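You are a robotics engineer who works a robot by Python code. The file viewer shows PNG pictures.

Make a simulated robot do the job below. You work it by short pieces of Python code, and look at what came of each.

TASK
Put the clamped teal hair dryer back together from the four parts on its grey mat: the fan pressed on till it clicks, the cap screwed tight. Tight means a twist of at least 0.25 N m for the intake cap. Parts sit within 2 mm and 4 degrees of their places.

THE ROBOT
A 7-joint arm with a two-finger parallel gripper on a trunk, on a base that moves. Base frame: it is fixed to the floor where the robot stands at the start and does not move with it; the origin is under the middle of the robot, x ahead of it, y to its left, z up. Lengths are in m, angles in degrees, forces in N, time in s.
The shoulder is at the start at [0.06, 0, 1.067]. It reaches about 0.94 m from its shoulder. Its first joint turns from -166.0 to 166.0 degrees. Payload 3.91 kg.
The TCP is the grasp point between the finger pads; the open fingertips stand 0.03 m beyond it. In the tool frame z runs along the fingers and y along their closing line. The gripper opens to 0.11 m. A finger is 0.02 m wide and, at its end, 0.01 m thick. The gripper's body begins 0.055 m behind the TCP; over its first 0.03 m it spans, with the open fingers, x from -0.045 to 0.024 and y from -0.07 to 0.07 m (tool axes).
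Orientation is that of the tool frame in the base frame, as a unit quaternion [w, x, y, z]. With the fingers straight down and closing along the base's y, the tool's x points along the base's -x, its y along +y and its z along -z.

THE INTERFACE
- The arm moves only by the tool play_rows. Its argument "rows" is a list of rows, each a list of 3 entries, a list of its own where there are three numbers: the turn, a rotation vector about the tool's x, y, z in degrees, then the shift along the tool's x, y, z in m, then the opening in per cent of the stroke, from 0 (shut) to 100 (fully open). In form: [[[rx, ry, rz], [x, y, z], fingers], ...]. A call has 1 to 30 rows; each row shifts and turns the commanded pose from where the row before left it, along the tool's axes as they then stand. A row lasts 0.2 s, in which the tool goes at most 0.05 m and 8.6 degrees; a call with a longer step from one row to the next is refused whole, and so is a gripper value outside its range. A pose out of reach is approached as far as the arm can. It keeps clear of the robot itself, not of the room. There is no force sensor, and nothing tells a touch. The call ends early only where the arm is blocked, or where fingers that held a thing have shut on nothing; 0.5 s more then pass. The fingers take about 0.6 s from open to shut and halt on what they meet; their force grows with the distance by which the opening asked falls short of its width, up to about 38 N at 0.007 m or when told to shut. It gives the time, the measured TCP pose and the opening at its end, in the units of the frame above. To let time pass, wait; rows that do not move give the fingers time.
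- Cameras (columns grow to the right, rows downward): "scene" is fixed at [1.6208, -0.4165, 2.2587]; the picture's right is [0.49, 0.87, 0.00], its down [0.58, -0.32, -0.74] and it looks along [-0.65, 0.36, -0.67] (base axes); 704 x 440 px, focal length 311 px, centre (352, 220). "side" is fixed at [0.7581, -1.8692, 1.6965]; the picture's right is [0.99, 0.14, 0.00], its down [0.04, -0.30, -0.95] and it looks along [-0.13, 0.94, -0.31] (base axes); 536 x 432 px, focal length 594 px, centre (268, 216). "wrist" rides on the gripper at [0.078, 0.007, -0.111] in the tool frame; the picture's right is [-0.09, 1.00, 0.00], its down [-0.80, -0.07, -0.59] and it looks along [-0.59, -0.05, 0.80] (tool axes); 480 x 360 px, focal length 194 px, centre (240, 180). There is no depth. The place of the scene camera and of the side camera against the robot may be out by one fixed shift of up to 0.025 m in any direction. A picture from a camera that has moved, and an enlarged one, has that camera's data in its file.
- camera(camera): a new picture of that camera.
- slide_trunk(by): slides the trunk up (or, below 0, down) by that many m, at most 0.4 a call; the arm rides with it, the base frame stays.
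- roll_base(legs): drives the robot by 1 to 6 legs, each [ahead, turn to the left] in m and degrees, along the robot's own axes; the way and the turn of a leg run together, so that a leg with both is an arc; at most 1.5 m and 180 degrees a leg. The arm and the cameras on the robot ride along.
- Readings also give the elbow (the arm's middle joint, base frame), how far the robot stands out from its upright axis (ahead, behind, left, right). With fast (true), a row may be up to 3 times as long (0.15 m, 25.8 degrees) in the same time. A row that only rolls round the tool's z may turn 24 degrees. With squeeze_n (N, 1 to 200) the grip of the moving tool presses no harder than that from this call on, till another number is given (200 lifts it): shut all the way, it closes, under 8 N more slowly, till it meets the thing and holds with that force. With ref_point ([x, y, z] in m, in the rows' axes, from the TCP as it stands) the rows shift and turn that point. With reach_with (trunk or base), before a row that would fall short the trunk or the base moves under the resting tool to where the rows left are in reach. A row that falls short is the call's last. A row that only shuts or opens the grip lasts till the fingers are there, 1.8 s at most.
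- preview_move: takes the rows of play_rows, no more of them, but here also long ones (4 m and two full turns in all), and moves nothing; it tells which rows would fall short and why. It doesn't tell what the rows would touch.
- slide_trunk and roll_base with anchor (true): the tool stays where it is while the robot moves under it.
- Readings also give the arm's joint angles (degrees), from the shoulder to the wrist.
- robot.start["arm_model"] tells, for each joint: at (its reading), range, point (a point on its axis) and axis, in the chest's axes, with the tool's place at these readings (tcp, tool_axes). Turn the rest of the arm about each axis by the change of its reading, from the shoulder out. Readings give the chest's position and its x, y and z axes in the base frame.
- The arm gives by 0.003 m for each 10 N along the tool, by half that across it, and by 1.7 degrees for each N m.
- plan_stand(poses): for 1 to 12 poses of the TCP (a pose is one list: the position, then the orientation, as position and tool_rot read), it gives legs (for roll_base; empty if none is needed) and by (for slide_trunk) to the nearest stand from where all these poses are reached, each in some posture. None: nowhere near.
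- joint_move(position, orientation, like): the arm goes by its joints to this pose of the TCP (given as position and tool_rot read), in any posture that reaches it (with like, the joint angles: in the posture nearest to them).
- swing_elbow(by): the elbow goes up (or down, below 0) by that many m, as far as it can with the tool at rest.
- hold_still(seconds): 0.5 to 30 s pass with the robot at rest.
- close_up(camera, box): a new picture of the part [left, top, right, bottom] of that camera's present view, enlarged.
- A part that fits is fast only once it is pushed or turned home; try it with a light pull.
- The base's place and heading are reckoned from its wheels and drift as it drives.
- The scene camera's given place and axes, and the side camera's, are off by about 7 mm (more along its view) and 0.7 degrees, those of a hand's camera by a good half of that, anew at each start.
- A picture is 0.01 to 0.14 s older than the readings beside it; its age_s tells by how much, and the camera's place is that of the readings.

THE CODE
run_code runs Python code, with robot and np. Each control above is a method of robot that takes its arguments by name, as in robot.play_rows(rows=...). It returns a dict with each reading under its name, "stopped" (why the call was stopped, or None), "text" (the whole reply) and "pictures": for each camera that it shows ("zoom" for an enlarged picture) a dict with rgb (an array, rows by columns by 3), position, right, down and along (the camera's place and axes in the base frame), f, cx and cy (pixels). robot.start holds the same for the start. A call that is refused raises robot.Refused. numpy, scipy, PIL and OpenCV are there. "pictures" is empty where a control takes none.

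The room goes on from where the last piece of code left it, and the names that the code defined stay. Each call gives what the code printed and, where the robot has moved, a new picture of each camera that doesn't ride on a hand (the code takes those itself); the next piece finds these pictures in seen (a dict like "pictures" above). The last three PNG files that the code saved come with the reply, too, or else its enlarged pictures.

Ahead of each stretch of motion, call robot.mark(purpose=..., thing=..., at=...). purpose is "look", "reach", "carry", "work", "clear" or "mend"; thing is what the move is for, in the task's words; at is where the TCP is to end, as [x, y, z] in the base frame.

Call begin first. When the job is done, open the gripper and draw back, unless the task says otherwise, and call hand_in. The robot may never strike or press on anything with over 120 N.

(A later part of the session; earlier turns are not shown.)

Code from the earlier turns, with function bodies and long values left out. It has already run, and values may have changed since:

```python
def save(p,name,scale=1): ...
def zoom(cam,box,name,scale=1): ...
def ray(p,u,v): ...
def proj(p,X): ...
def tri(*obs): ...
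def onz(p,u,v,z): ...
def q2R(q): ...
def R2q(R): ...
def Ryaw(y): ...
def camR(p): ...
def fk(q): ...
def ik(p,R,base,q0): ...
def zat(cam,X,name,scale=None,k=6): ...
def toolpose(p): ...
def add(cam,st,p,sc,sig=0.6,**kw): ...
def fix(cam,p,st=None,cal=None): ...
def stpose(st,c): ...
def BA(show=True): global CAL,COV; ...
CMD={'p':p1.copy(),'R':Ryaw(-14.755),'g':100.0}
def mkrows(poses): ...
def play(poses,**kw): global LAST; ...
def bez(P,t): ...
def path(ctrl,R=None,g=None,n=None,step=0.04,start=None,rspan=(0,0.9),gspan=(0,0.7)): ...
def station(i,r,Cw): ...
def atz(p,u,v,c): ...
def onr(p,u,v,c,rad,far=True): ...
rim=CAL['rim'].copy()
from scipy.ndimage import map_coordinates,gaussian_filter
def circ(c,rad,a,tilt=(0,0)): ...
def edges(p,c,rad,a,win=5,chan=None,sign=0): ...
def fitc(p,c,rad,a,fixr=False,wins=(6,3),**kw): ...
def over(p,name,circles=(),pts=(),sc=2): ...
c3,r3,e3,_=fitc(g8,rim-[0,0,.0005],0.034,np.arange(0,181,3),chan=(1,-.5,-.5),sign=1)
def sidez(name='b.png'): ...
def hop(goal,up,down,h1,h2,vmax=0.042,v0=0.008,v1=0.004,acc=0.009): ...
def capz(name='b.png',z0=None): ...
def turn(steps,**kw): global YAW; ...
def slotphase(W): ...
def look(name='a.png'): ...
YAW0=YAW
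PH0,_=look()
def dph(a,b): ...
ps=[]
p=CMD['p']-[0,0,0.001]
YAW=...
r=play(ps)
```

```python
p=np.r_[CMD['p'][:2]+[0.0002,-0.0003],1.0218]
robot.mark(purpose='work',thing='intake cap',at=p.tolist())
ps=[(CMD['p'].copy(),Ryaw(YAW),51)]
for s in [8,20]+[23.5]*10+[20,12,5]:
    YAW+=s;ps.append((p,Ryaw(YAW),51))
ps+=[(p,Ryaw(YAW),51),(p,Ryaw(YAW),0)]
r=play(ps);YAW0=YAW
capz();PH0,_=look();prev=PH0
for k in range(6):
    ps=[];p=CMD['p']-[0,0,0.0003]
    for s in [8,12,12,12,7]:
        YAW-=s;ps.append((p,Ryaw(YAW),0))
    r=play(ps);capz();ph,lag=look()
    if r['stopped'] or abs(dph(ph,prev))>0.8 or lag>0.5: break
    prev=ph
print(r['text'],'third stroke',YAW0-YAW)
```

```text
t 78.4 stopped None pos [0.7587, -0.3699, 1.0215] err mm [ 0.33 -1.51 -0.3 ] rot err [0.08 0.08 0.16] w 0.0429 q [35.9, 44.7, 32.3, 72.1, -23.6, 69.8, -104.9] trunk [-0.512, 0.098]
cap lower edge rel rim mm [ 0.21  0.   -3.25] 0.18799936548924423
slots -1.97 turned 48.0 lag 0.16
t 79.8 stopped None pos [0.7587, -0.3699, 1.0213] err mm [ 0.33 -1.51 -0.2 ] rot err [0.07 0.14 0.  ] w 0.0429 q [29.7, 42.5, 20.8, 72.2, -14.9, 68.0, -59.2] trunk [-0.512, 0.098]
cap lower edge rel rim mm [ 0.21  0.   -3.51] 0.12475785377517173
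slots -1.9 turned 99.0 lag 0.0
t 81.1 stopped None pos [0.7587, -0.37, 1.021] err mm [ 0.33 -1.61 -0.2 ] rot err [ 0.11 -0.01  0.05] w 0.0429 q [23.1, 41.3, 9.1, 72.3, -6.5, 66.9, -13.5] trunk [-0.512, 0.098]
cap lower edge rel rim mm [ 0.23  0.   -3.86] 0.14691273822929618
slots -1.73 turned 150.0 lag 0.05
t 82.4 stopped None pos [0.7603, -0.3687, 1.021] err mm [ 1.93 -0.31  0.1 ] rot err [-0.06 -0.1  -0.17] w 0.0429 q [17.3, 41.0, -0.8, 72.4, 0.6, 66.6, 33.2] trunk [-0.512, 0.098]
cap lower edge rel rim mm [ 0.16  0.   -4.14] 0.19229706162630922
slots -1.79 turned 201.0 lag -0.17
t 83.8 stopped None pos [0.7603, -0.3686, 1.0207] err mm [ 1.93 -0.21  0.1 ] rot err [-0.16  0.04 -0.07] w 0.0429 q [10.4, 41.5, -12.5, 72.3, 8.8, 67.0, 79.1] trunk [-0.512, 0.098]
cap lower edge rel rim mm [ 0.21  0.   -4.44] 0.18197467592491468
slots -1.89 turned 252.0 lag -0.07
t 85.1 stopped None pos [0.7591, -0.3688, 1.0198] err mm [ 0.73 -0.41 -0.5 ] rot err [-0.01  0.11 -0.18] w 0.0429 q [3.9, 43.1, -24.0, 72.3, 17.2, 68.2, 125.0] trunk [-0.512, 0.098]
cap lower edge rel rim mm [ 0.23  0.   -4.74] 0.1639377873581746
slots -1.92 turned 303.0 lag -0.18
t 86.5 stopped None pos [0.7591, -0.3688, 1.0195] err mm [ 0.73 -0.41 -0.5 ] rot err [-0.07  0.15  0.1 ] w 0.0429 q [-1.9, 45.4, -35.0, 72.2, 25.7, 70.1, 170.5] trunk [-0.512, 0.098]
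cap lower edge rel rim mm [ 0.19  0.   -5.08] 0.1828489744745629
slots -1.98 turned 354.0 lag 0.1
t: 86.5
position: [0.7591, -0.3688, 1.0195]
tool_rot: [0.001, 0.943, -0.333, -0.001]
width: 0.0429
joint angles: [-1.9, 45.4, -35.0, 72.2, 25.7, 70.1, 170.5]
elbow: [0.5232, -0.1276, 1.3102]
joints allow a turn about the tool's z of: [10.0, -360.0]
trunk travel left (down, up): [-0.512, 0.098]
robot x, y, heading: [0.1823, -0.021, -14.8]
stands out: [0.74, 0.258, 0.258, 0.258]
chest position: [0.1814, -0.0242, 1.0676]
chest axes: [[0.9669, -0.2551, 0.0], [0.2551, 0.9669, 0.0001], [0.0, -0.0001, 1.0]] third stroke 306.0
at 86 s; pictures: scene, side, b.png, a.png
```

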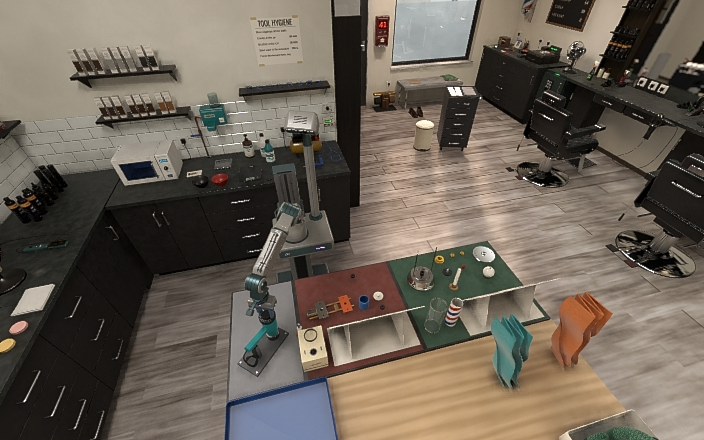

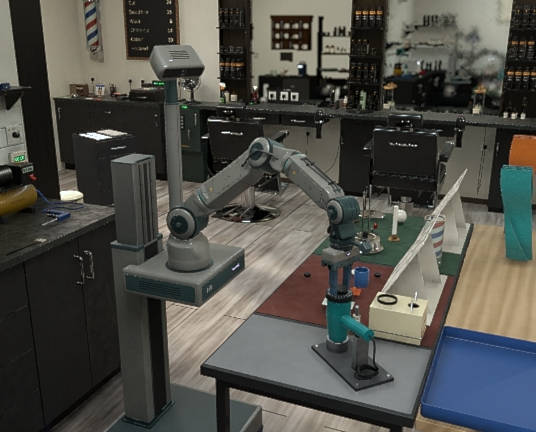

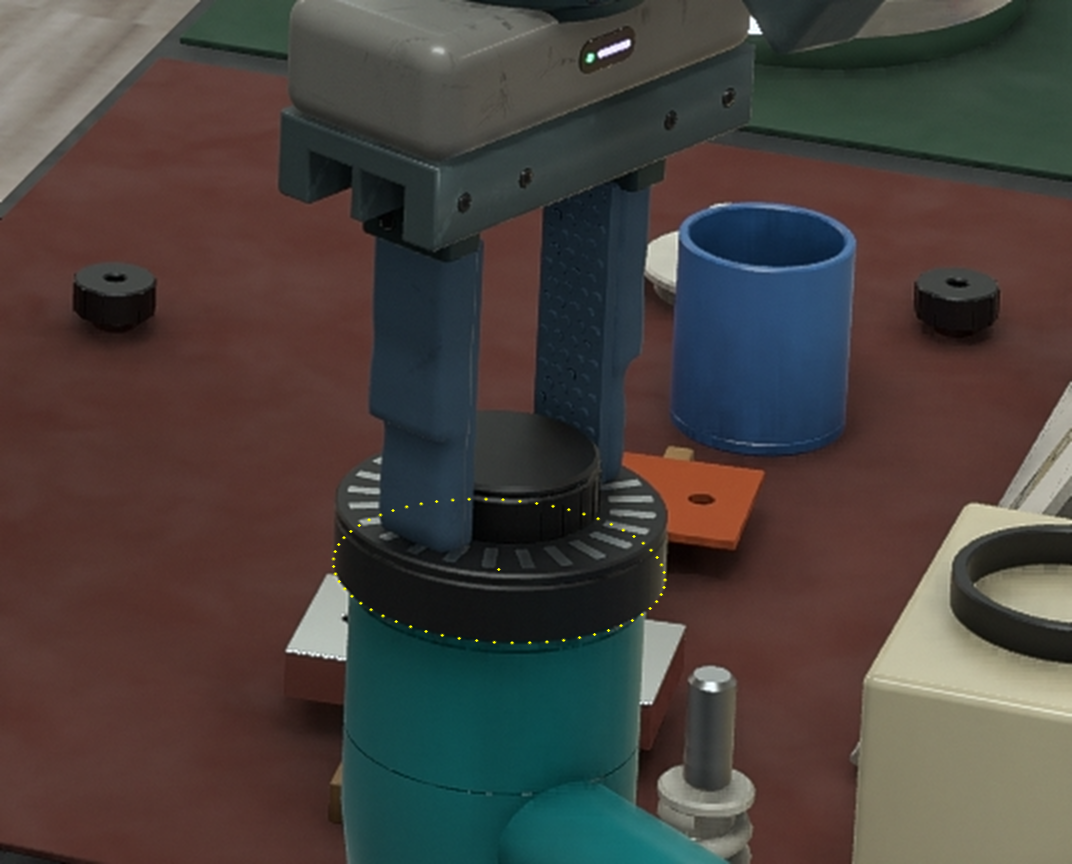

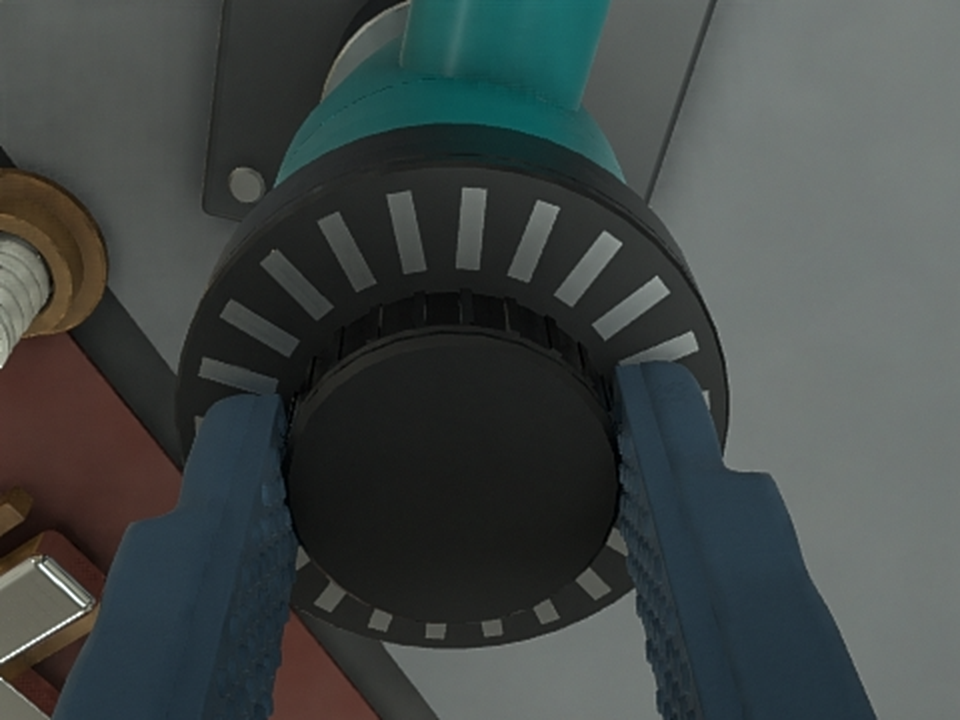

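```python
p=CMD['p'].copy()
robot.mark(purpose='work',thing='intake cap',at=p.tolist())
ps=[(p,Ryaw(YAW),51)]
for s in [8,20]+[23.5]*9+[20,12,5]:
    YAW+=s;ps.append((p,Ryaw(YAW),51))
ps+=[(p,Ryaw(YAW),51),(p,Ryaw(YAW),0)]
r=play(ps);YAW0=YAW
capz();PH0,_=look();prev=PH0
for steps in [[8,12,12,12,12,12,12,12,6]]+[[8,10,10,10,5]]*4:
    ps=[];p=CMD['p']-[0,0,0.002*sum(steps)/360]
    for s in steps:
        YAW-=s;ps.append((p,Ryaw(YAW),0))
    r=play(ps);capz();ph,lag=look()
    if r['stopped'] or abs(dph(ph,prev))>0.8 or lag>0.5: break
    prev=ph
print(r['text'],'fourth stroke',YAW0-YAW)
```

```text
t 90.8 stopped None pos [0.7594, -0.3683, 1.0197] err mm [ 1.03  0.09 -0.3 ] rot err [-0.16  0.05 -0.11] w 0.0429 q [32.9, 43.5, 26.7, 72.2, -19.6, 68.7, -77.7] trunk [-0.512, 0.098]
cap lower edge rel rim mm [ 0.22  0.   -4.83] 0.11423714570708149
slots -1.38 turned 77.5 lag -0.11
t 93.1 stopped None pos [0.7606, -0.3698, 1.0192] err mm [ 2.23 -1.41 -0.26] rot err [ 0.15  0.07 -0.36] w 0.0428 q [20.3, 41.2, 4.3, 72.1, -3.1, 66.9, 10.3] trunk [-0.512, 0.098]
cap lower edge rel rim mm [ 0.16  0.   -5.39] 0.14496536616720457
slots -1.32 turned 175.5 lag -0.36
t 94.4 stopped None pos [0.7602, -0.37, 1.019] err mm [ 1.83 -1.61 -0.22] rot err [ 0.16  0.01 -0.18] w 0.0428 q [14.6, 41.2, -5.4, 72.2, 3.9, 66.8, 48.7] trunk [-0.512, 0.098]
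cap lower edge rel rim mm [ 0.17  0.   -5.68] 0.20349595948561394
slots -1.42 turned 218.5 lag -0.18
t 96.0 stopped None pos [0.7599, -0.3685, 1.0192] err mm [ 1.53 -0.11  0.22] rot err [ 0.1   0.05 -0.01] w 0.0429 q [9.0, 41.9, -15.1, 72.2, 11.0, 67.3, 87.1] trunk [-0.512, 0.098]
cap lower edge rel rim mm [ 0.2   0.   -5.78] 0.1820787685452921
slots 0.53 turned 261.5 lag -0.01
t: 96.0
position: [0.7599, -0.3685, 1.0192]
tool_rot: [-0.001, 0.893, 0.45, 0.0]
width: 0.0429
joint angles: [9.0, 41.9, -15.1, 72.2, 11.0, 67.3, 87.1]
elbow: [0.4957, -0.1597, 1.3263]
joints allow a turn about the tool's z of: [100.0, -290.0]
trunk travel left (down, up): [-0.512, 0.098]
robot x, y, heading: [0.1823, -0.021, -14.8]
stands out: [0.707, 0.258, 0.258, 0.258]
chest position: [0.1815, -0.024, 1.0671]
chest axes: [[0.967, -0.2549, -0.0001], [0.2549, 0.967, -0.0001], [0.0001, 0.0, 1.0]] fourth stroke 184.0
at 96 s; pictures: scene, side, b.png, a.png
```

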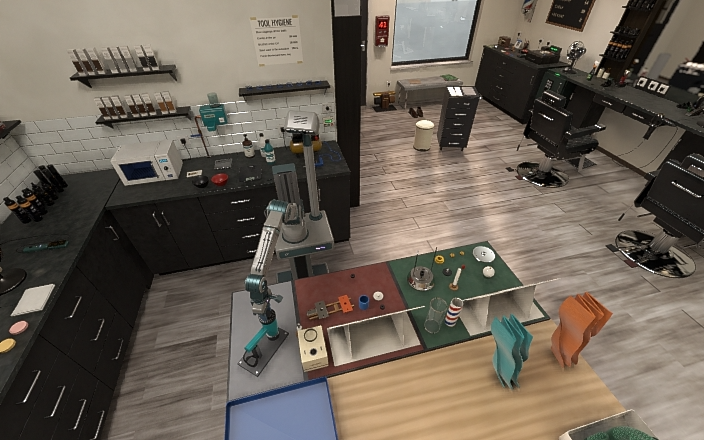

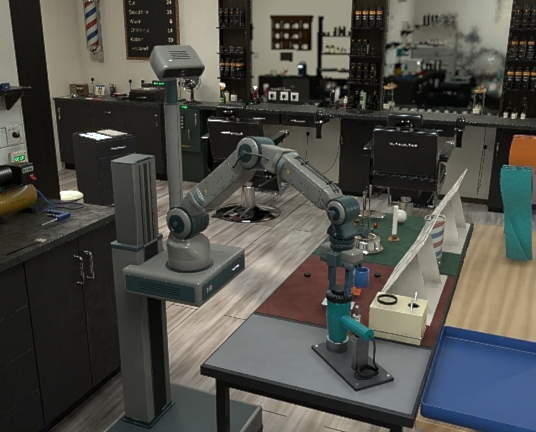

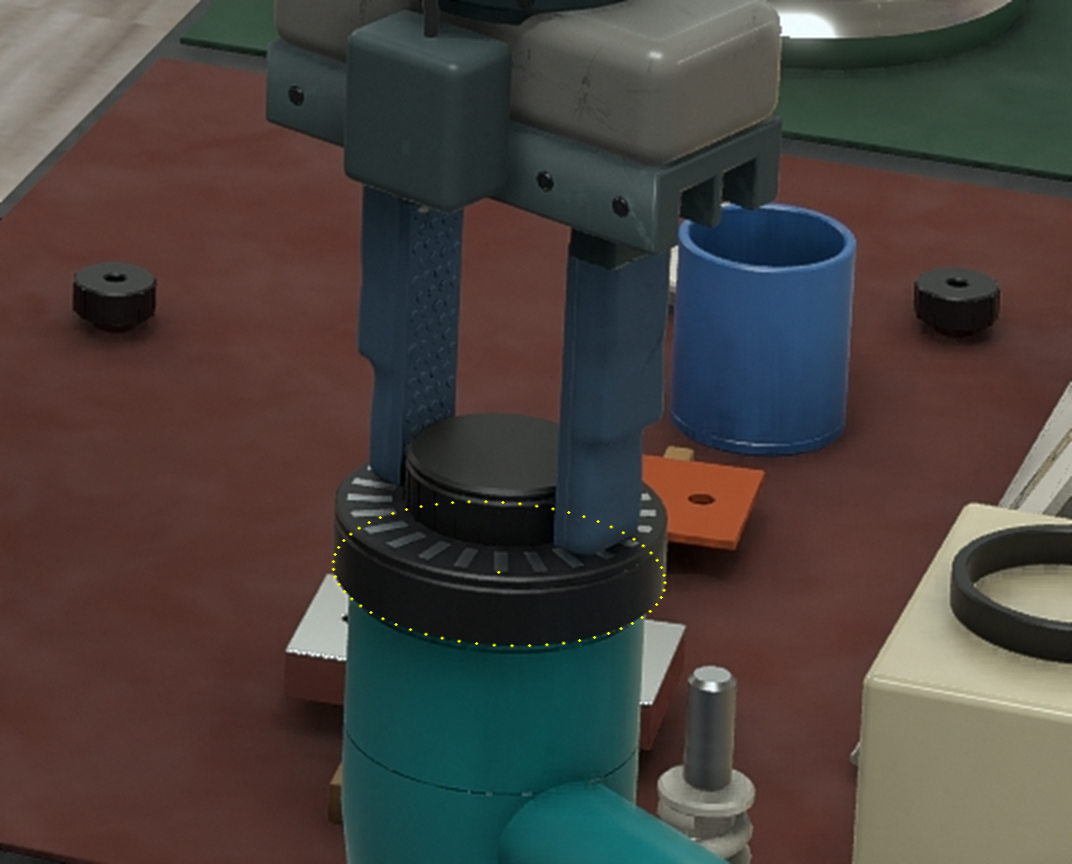

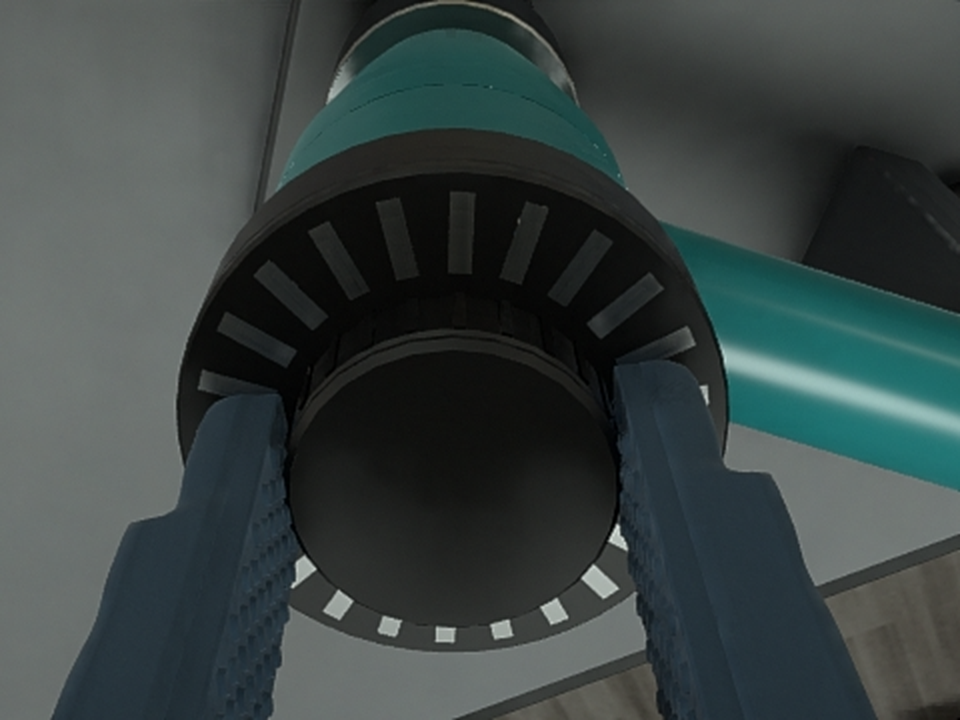

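```python
Gb=zat('side',rim+[0,0,0.04],'c.png');prev=ph
r=turn([1.5,1.5,1.5,1.5],squeeze_n=32);Ga=capz();ph,lag=look();print('slip',dph(ph,prev));print(r['text'])
def sidephase(G):
    g=fix('side',G);a=np.arange(185,290,0.25);uv=proj(g,circ(np.r_[c3[:2]+[.0002,0],rim[2]-0.007+0.0175],0.031,a))
    I=map_coordinates(np.asarray(G['rgb']).astype(float).mean(2),[uv[:,1]-.5,uv[:,0]-.5],order=1);I=I/gaussian_filter(I,40)
    return round(float(np.degrees(np.angle(((I-I.mean())*np.exp(1j*np.radians(24*a))).sum()))/24),2)
print('cap angle in side view before/after',sidephase(Gb),sidephase(Ga))
```

```text
t 97.1 stopped None pos [0.7599, -0.3685, 1.0192] err mm [ 1.53 -0.11  0.22] rot err [-0.01 -0.26  0.91] w 0.0425 q [8.4, 41.9, -16.2, 72.5, 11.9, 67.1, 91.5] trunk [-0.512, 0.098]
cap lower edge rel rim mm [ 0.16  0.   -5.76] 0.21760699429457242
slots 5.52 turned 267.5 lag 0.91
slip 4.989999999999998
t: 97.1
position: [0.7599, -0.3685, 1.0192]
tool_rot: [0.001, 0.912, 0.41, 0.002]
width: 0.0425
joint angles: [8.4, 41.9, -16.2, 72.5, 11.9, 67.1, 91.5]
elbow: [0.4946, -0.158, 1.3275]
joints allow a turn about the tool's z of: [100.0, -300.0]
trunk travel left (down, up): [-0.512, 0.098]
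robot x, y, heading: [0.1824, -0.021, -14.8]
stands out: [0.709, 0.258, 0.258, 0.258]
chest position: [0.1818, -0.0242, 1.0672]
chest axes: [[0.9669, -0.2551, -0.0003], [0.2551, 0.9669, 0.0], [0.0003, -0.0001, 1.0]]
cap angle in side view before/after -0.32 -0.44
at 97 s; pictures: scene, side, c.png, b.png, a.png
```

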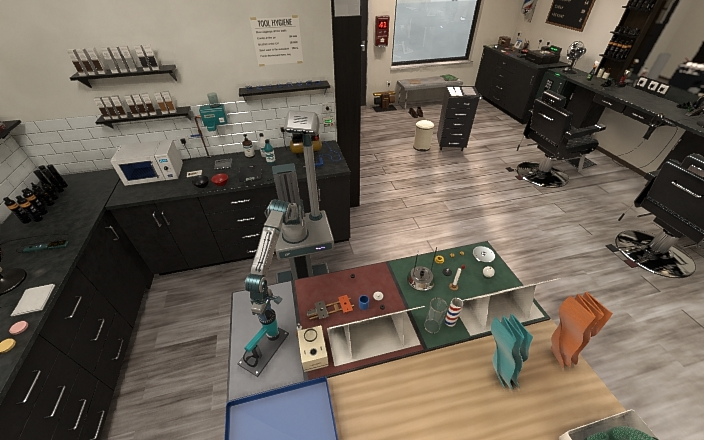

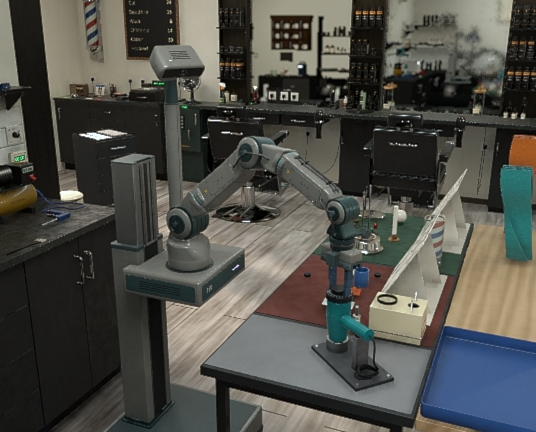

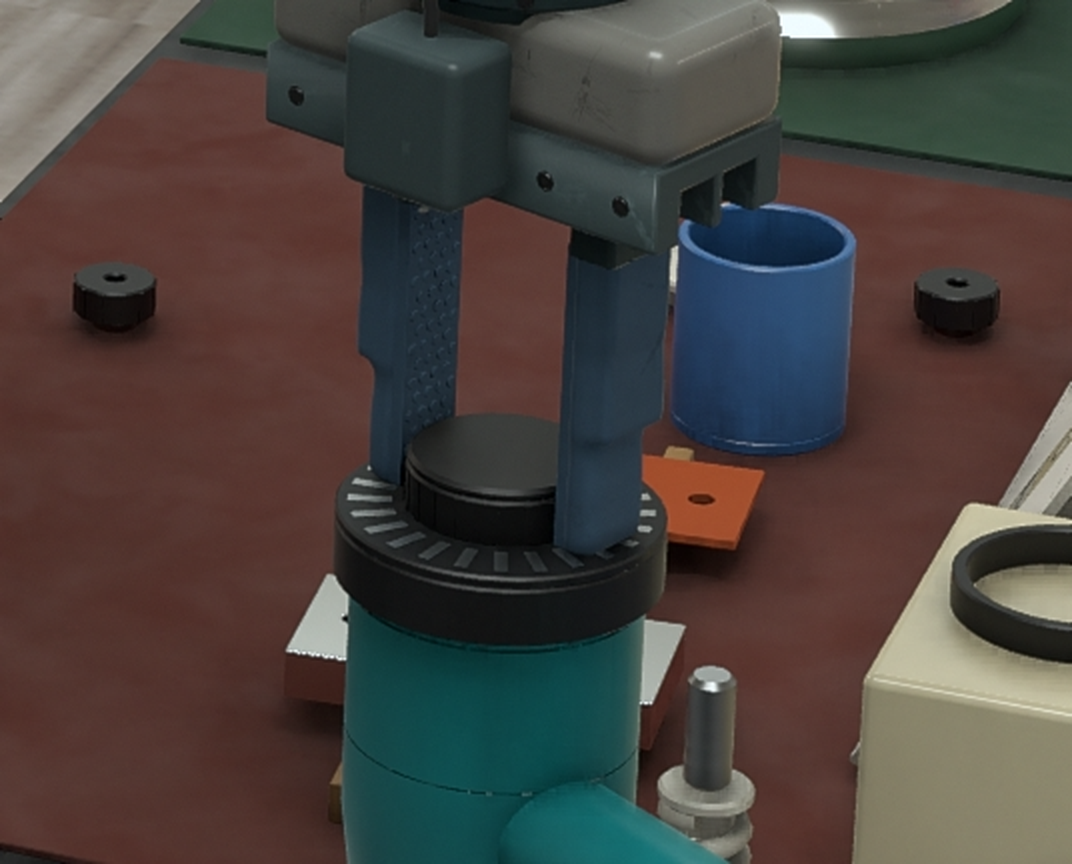

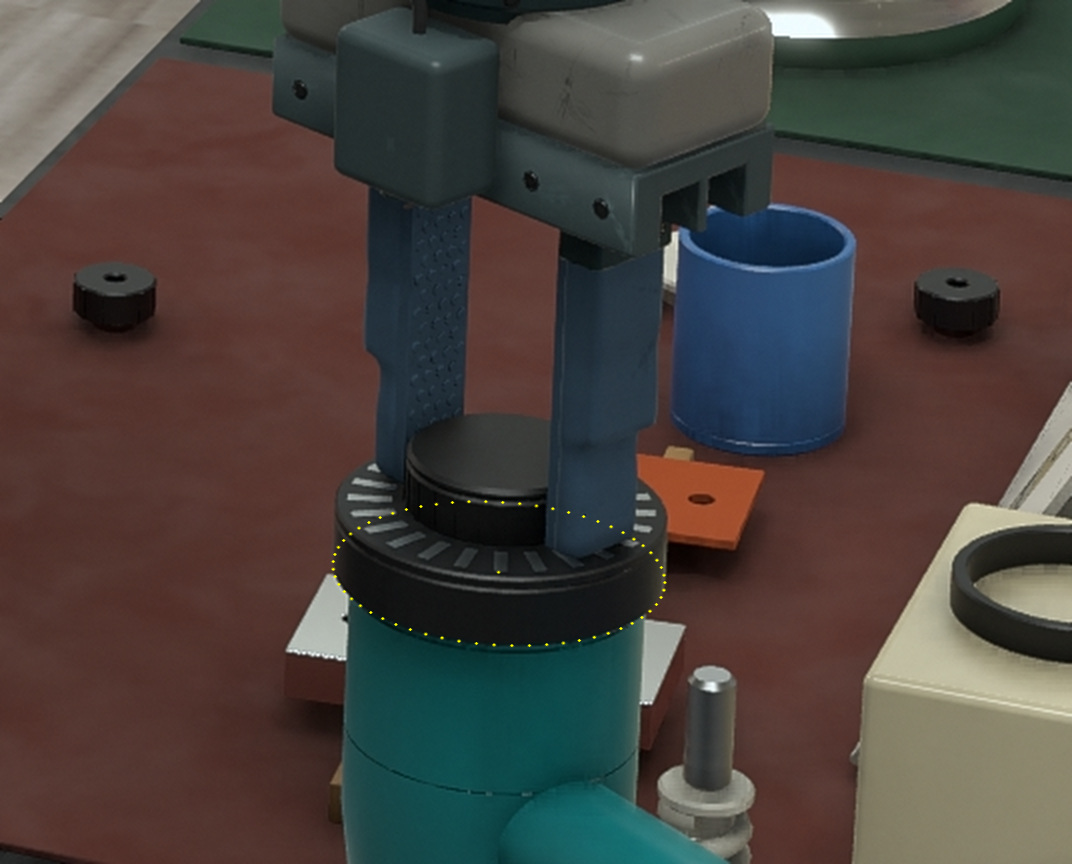

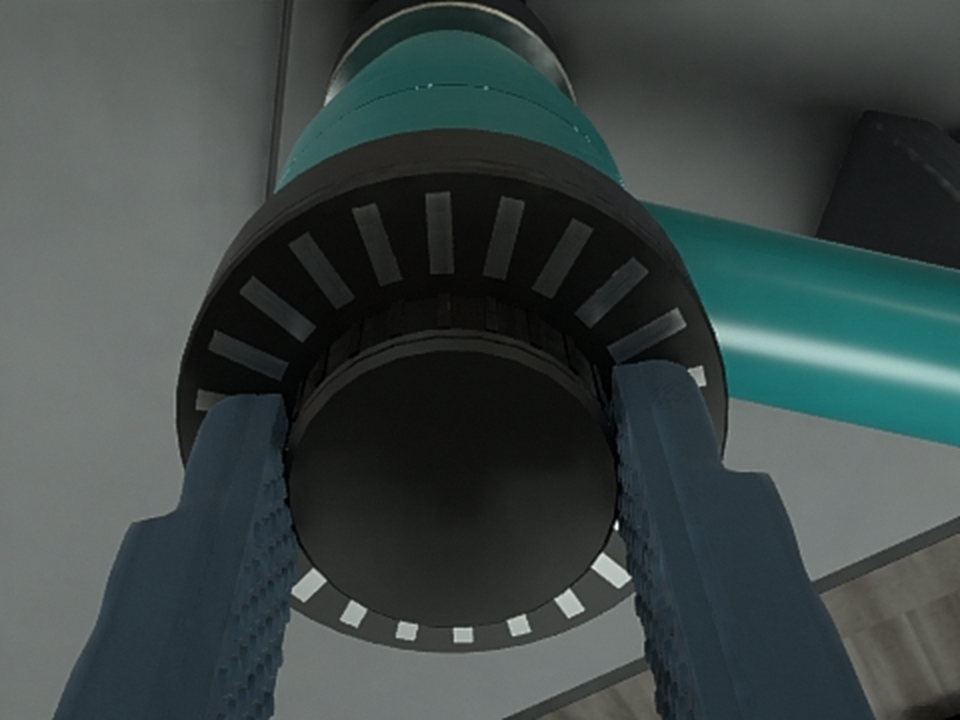

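```python
tgt=CMD['p']+[-0.10,0.06,0.11]
robot.mark(purpose='clear',thing='intake cap',at=tgt.tolist())
p=CMD['p'].copy();Rn=CMD['R']
ps=[(p,Rn,58),(p+[0,0,0.008],Rn,66),(p+[0,0,0.022],Rn,74)]
ps+=path([p+[0,0,0.09],tgt],g=100,start=ps[-1])
r=play(ps,squeeze_n=200)
Ge=capz('a.png',z0=rim[2]-0.006);print(sidephase(Ge));save(Ge,'a.png',2)
Z=zoom('scene',[225,262,405,385],'b.png',1.6)
A2b=zoom('scene',[290,262,410,337],'c.png',1.6)
```

```text
t 99.7 stopped None pos [0.6587, -0.3089, 1.1292] err mm [ 0.33 -0.51  0.22] rot err [ 0.1   0.05 -0.06] w 0.1101 q [3.3, 19.3, -19.3, 91.1, 6.8, 70.9, 94.1] trunk [-0.512, 0.098]
cap lower edge rel rim mm [ 0.17  0.   -5.76] 0.20313697734355984
-0.29
at 100 s; pictures: scene, side, a.png, b.png, c.png
```

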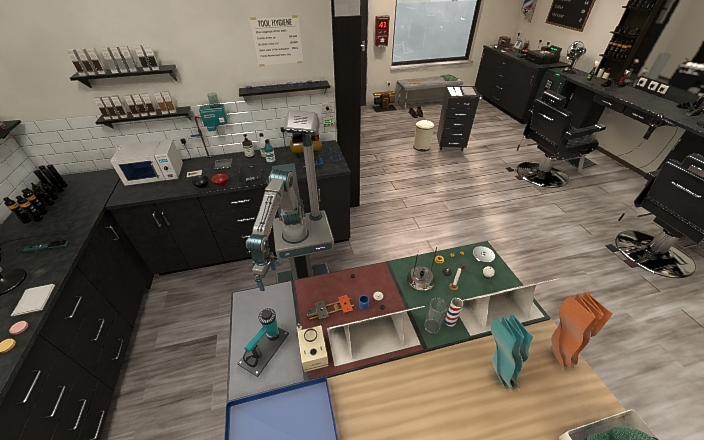

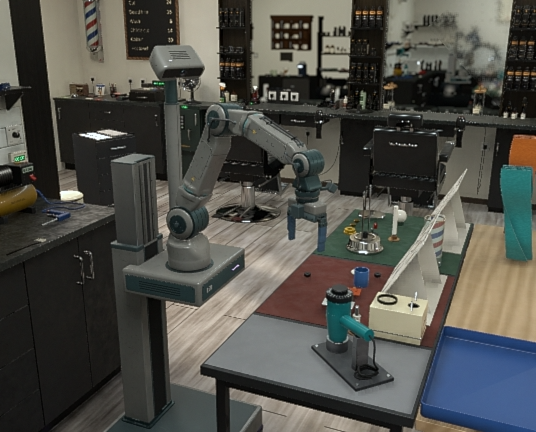

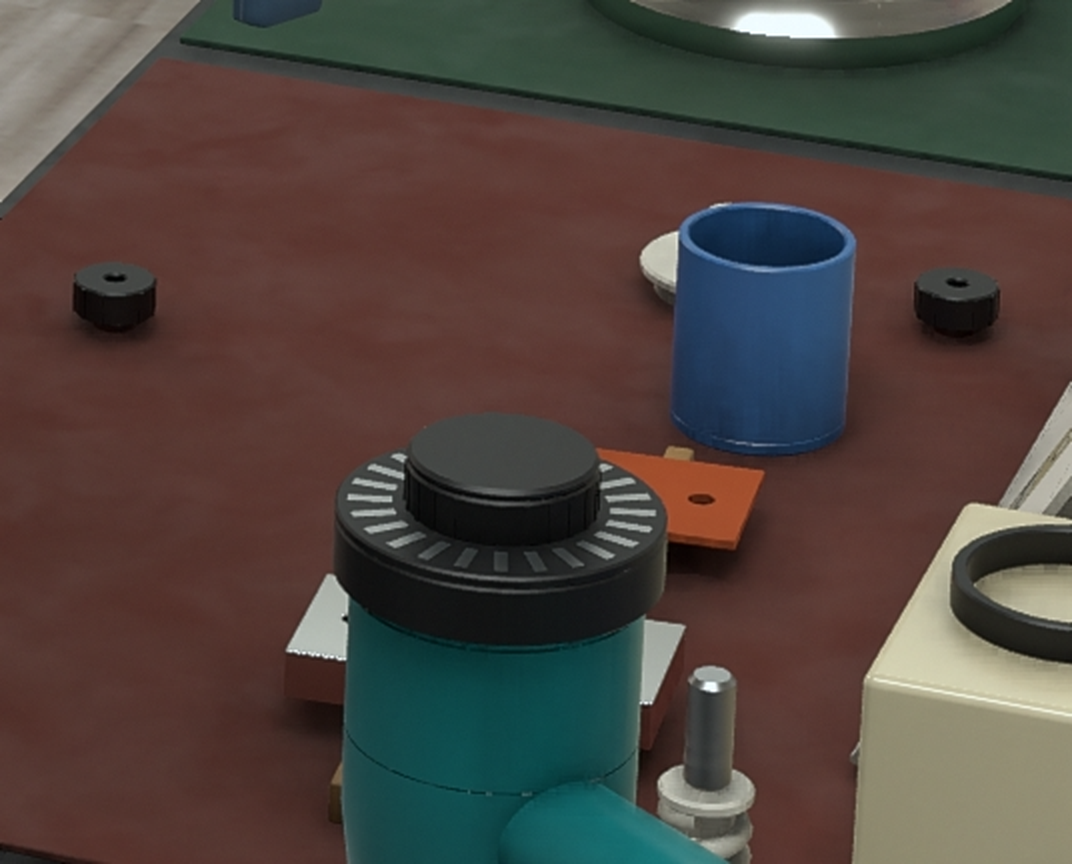

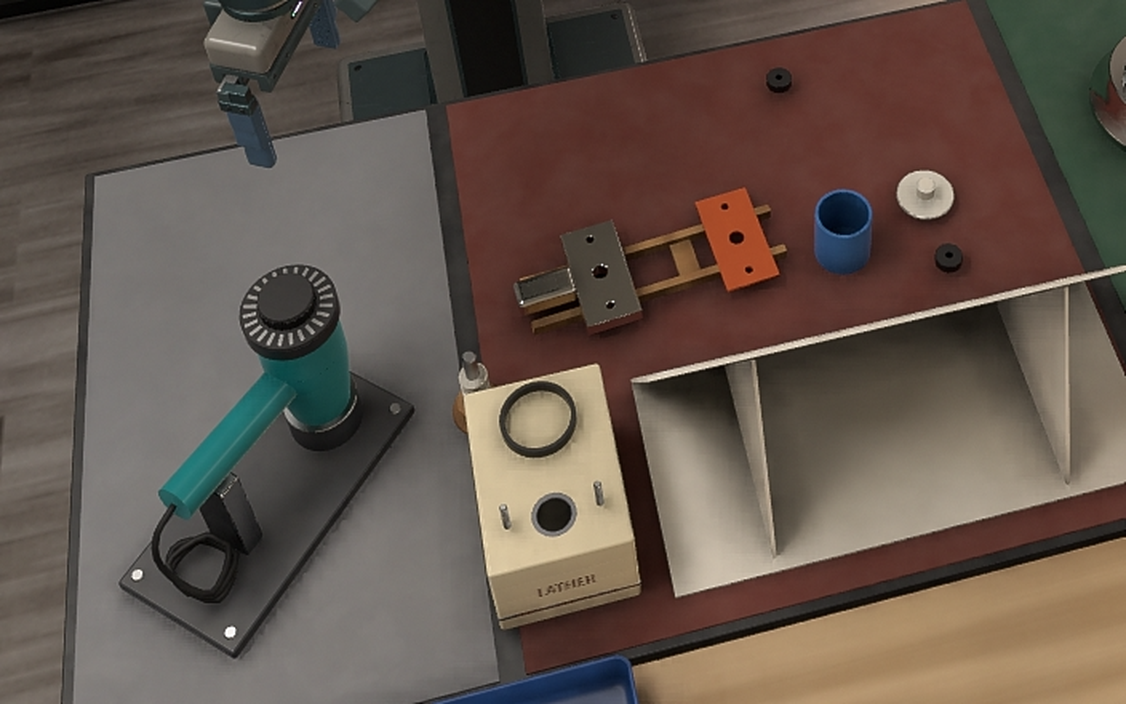

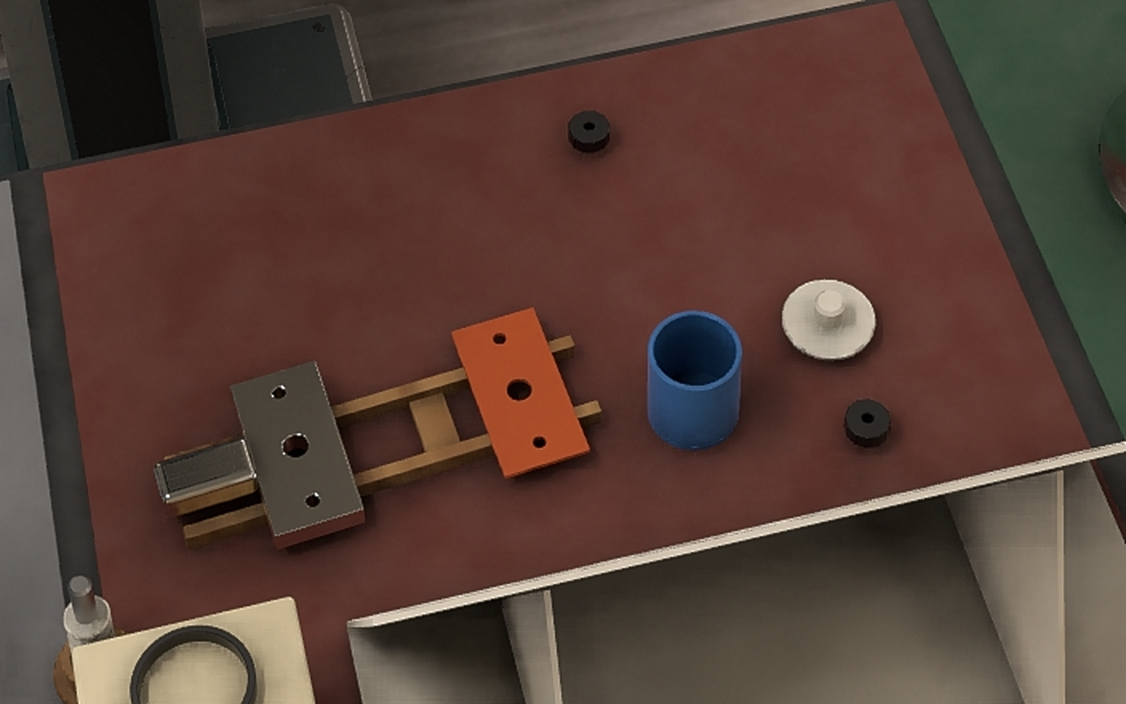

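Request:
hand_in()

```text
Handed in.
```

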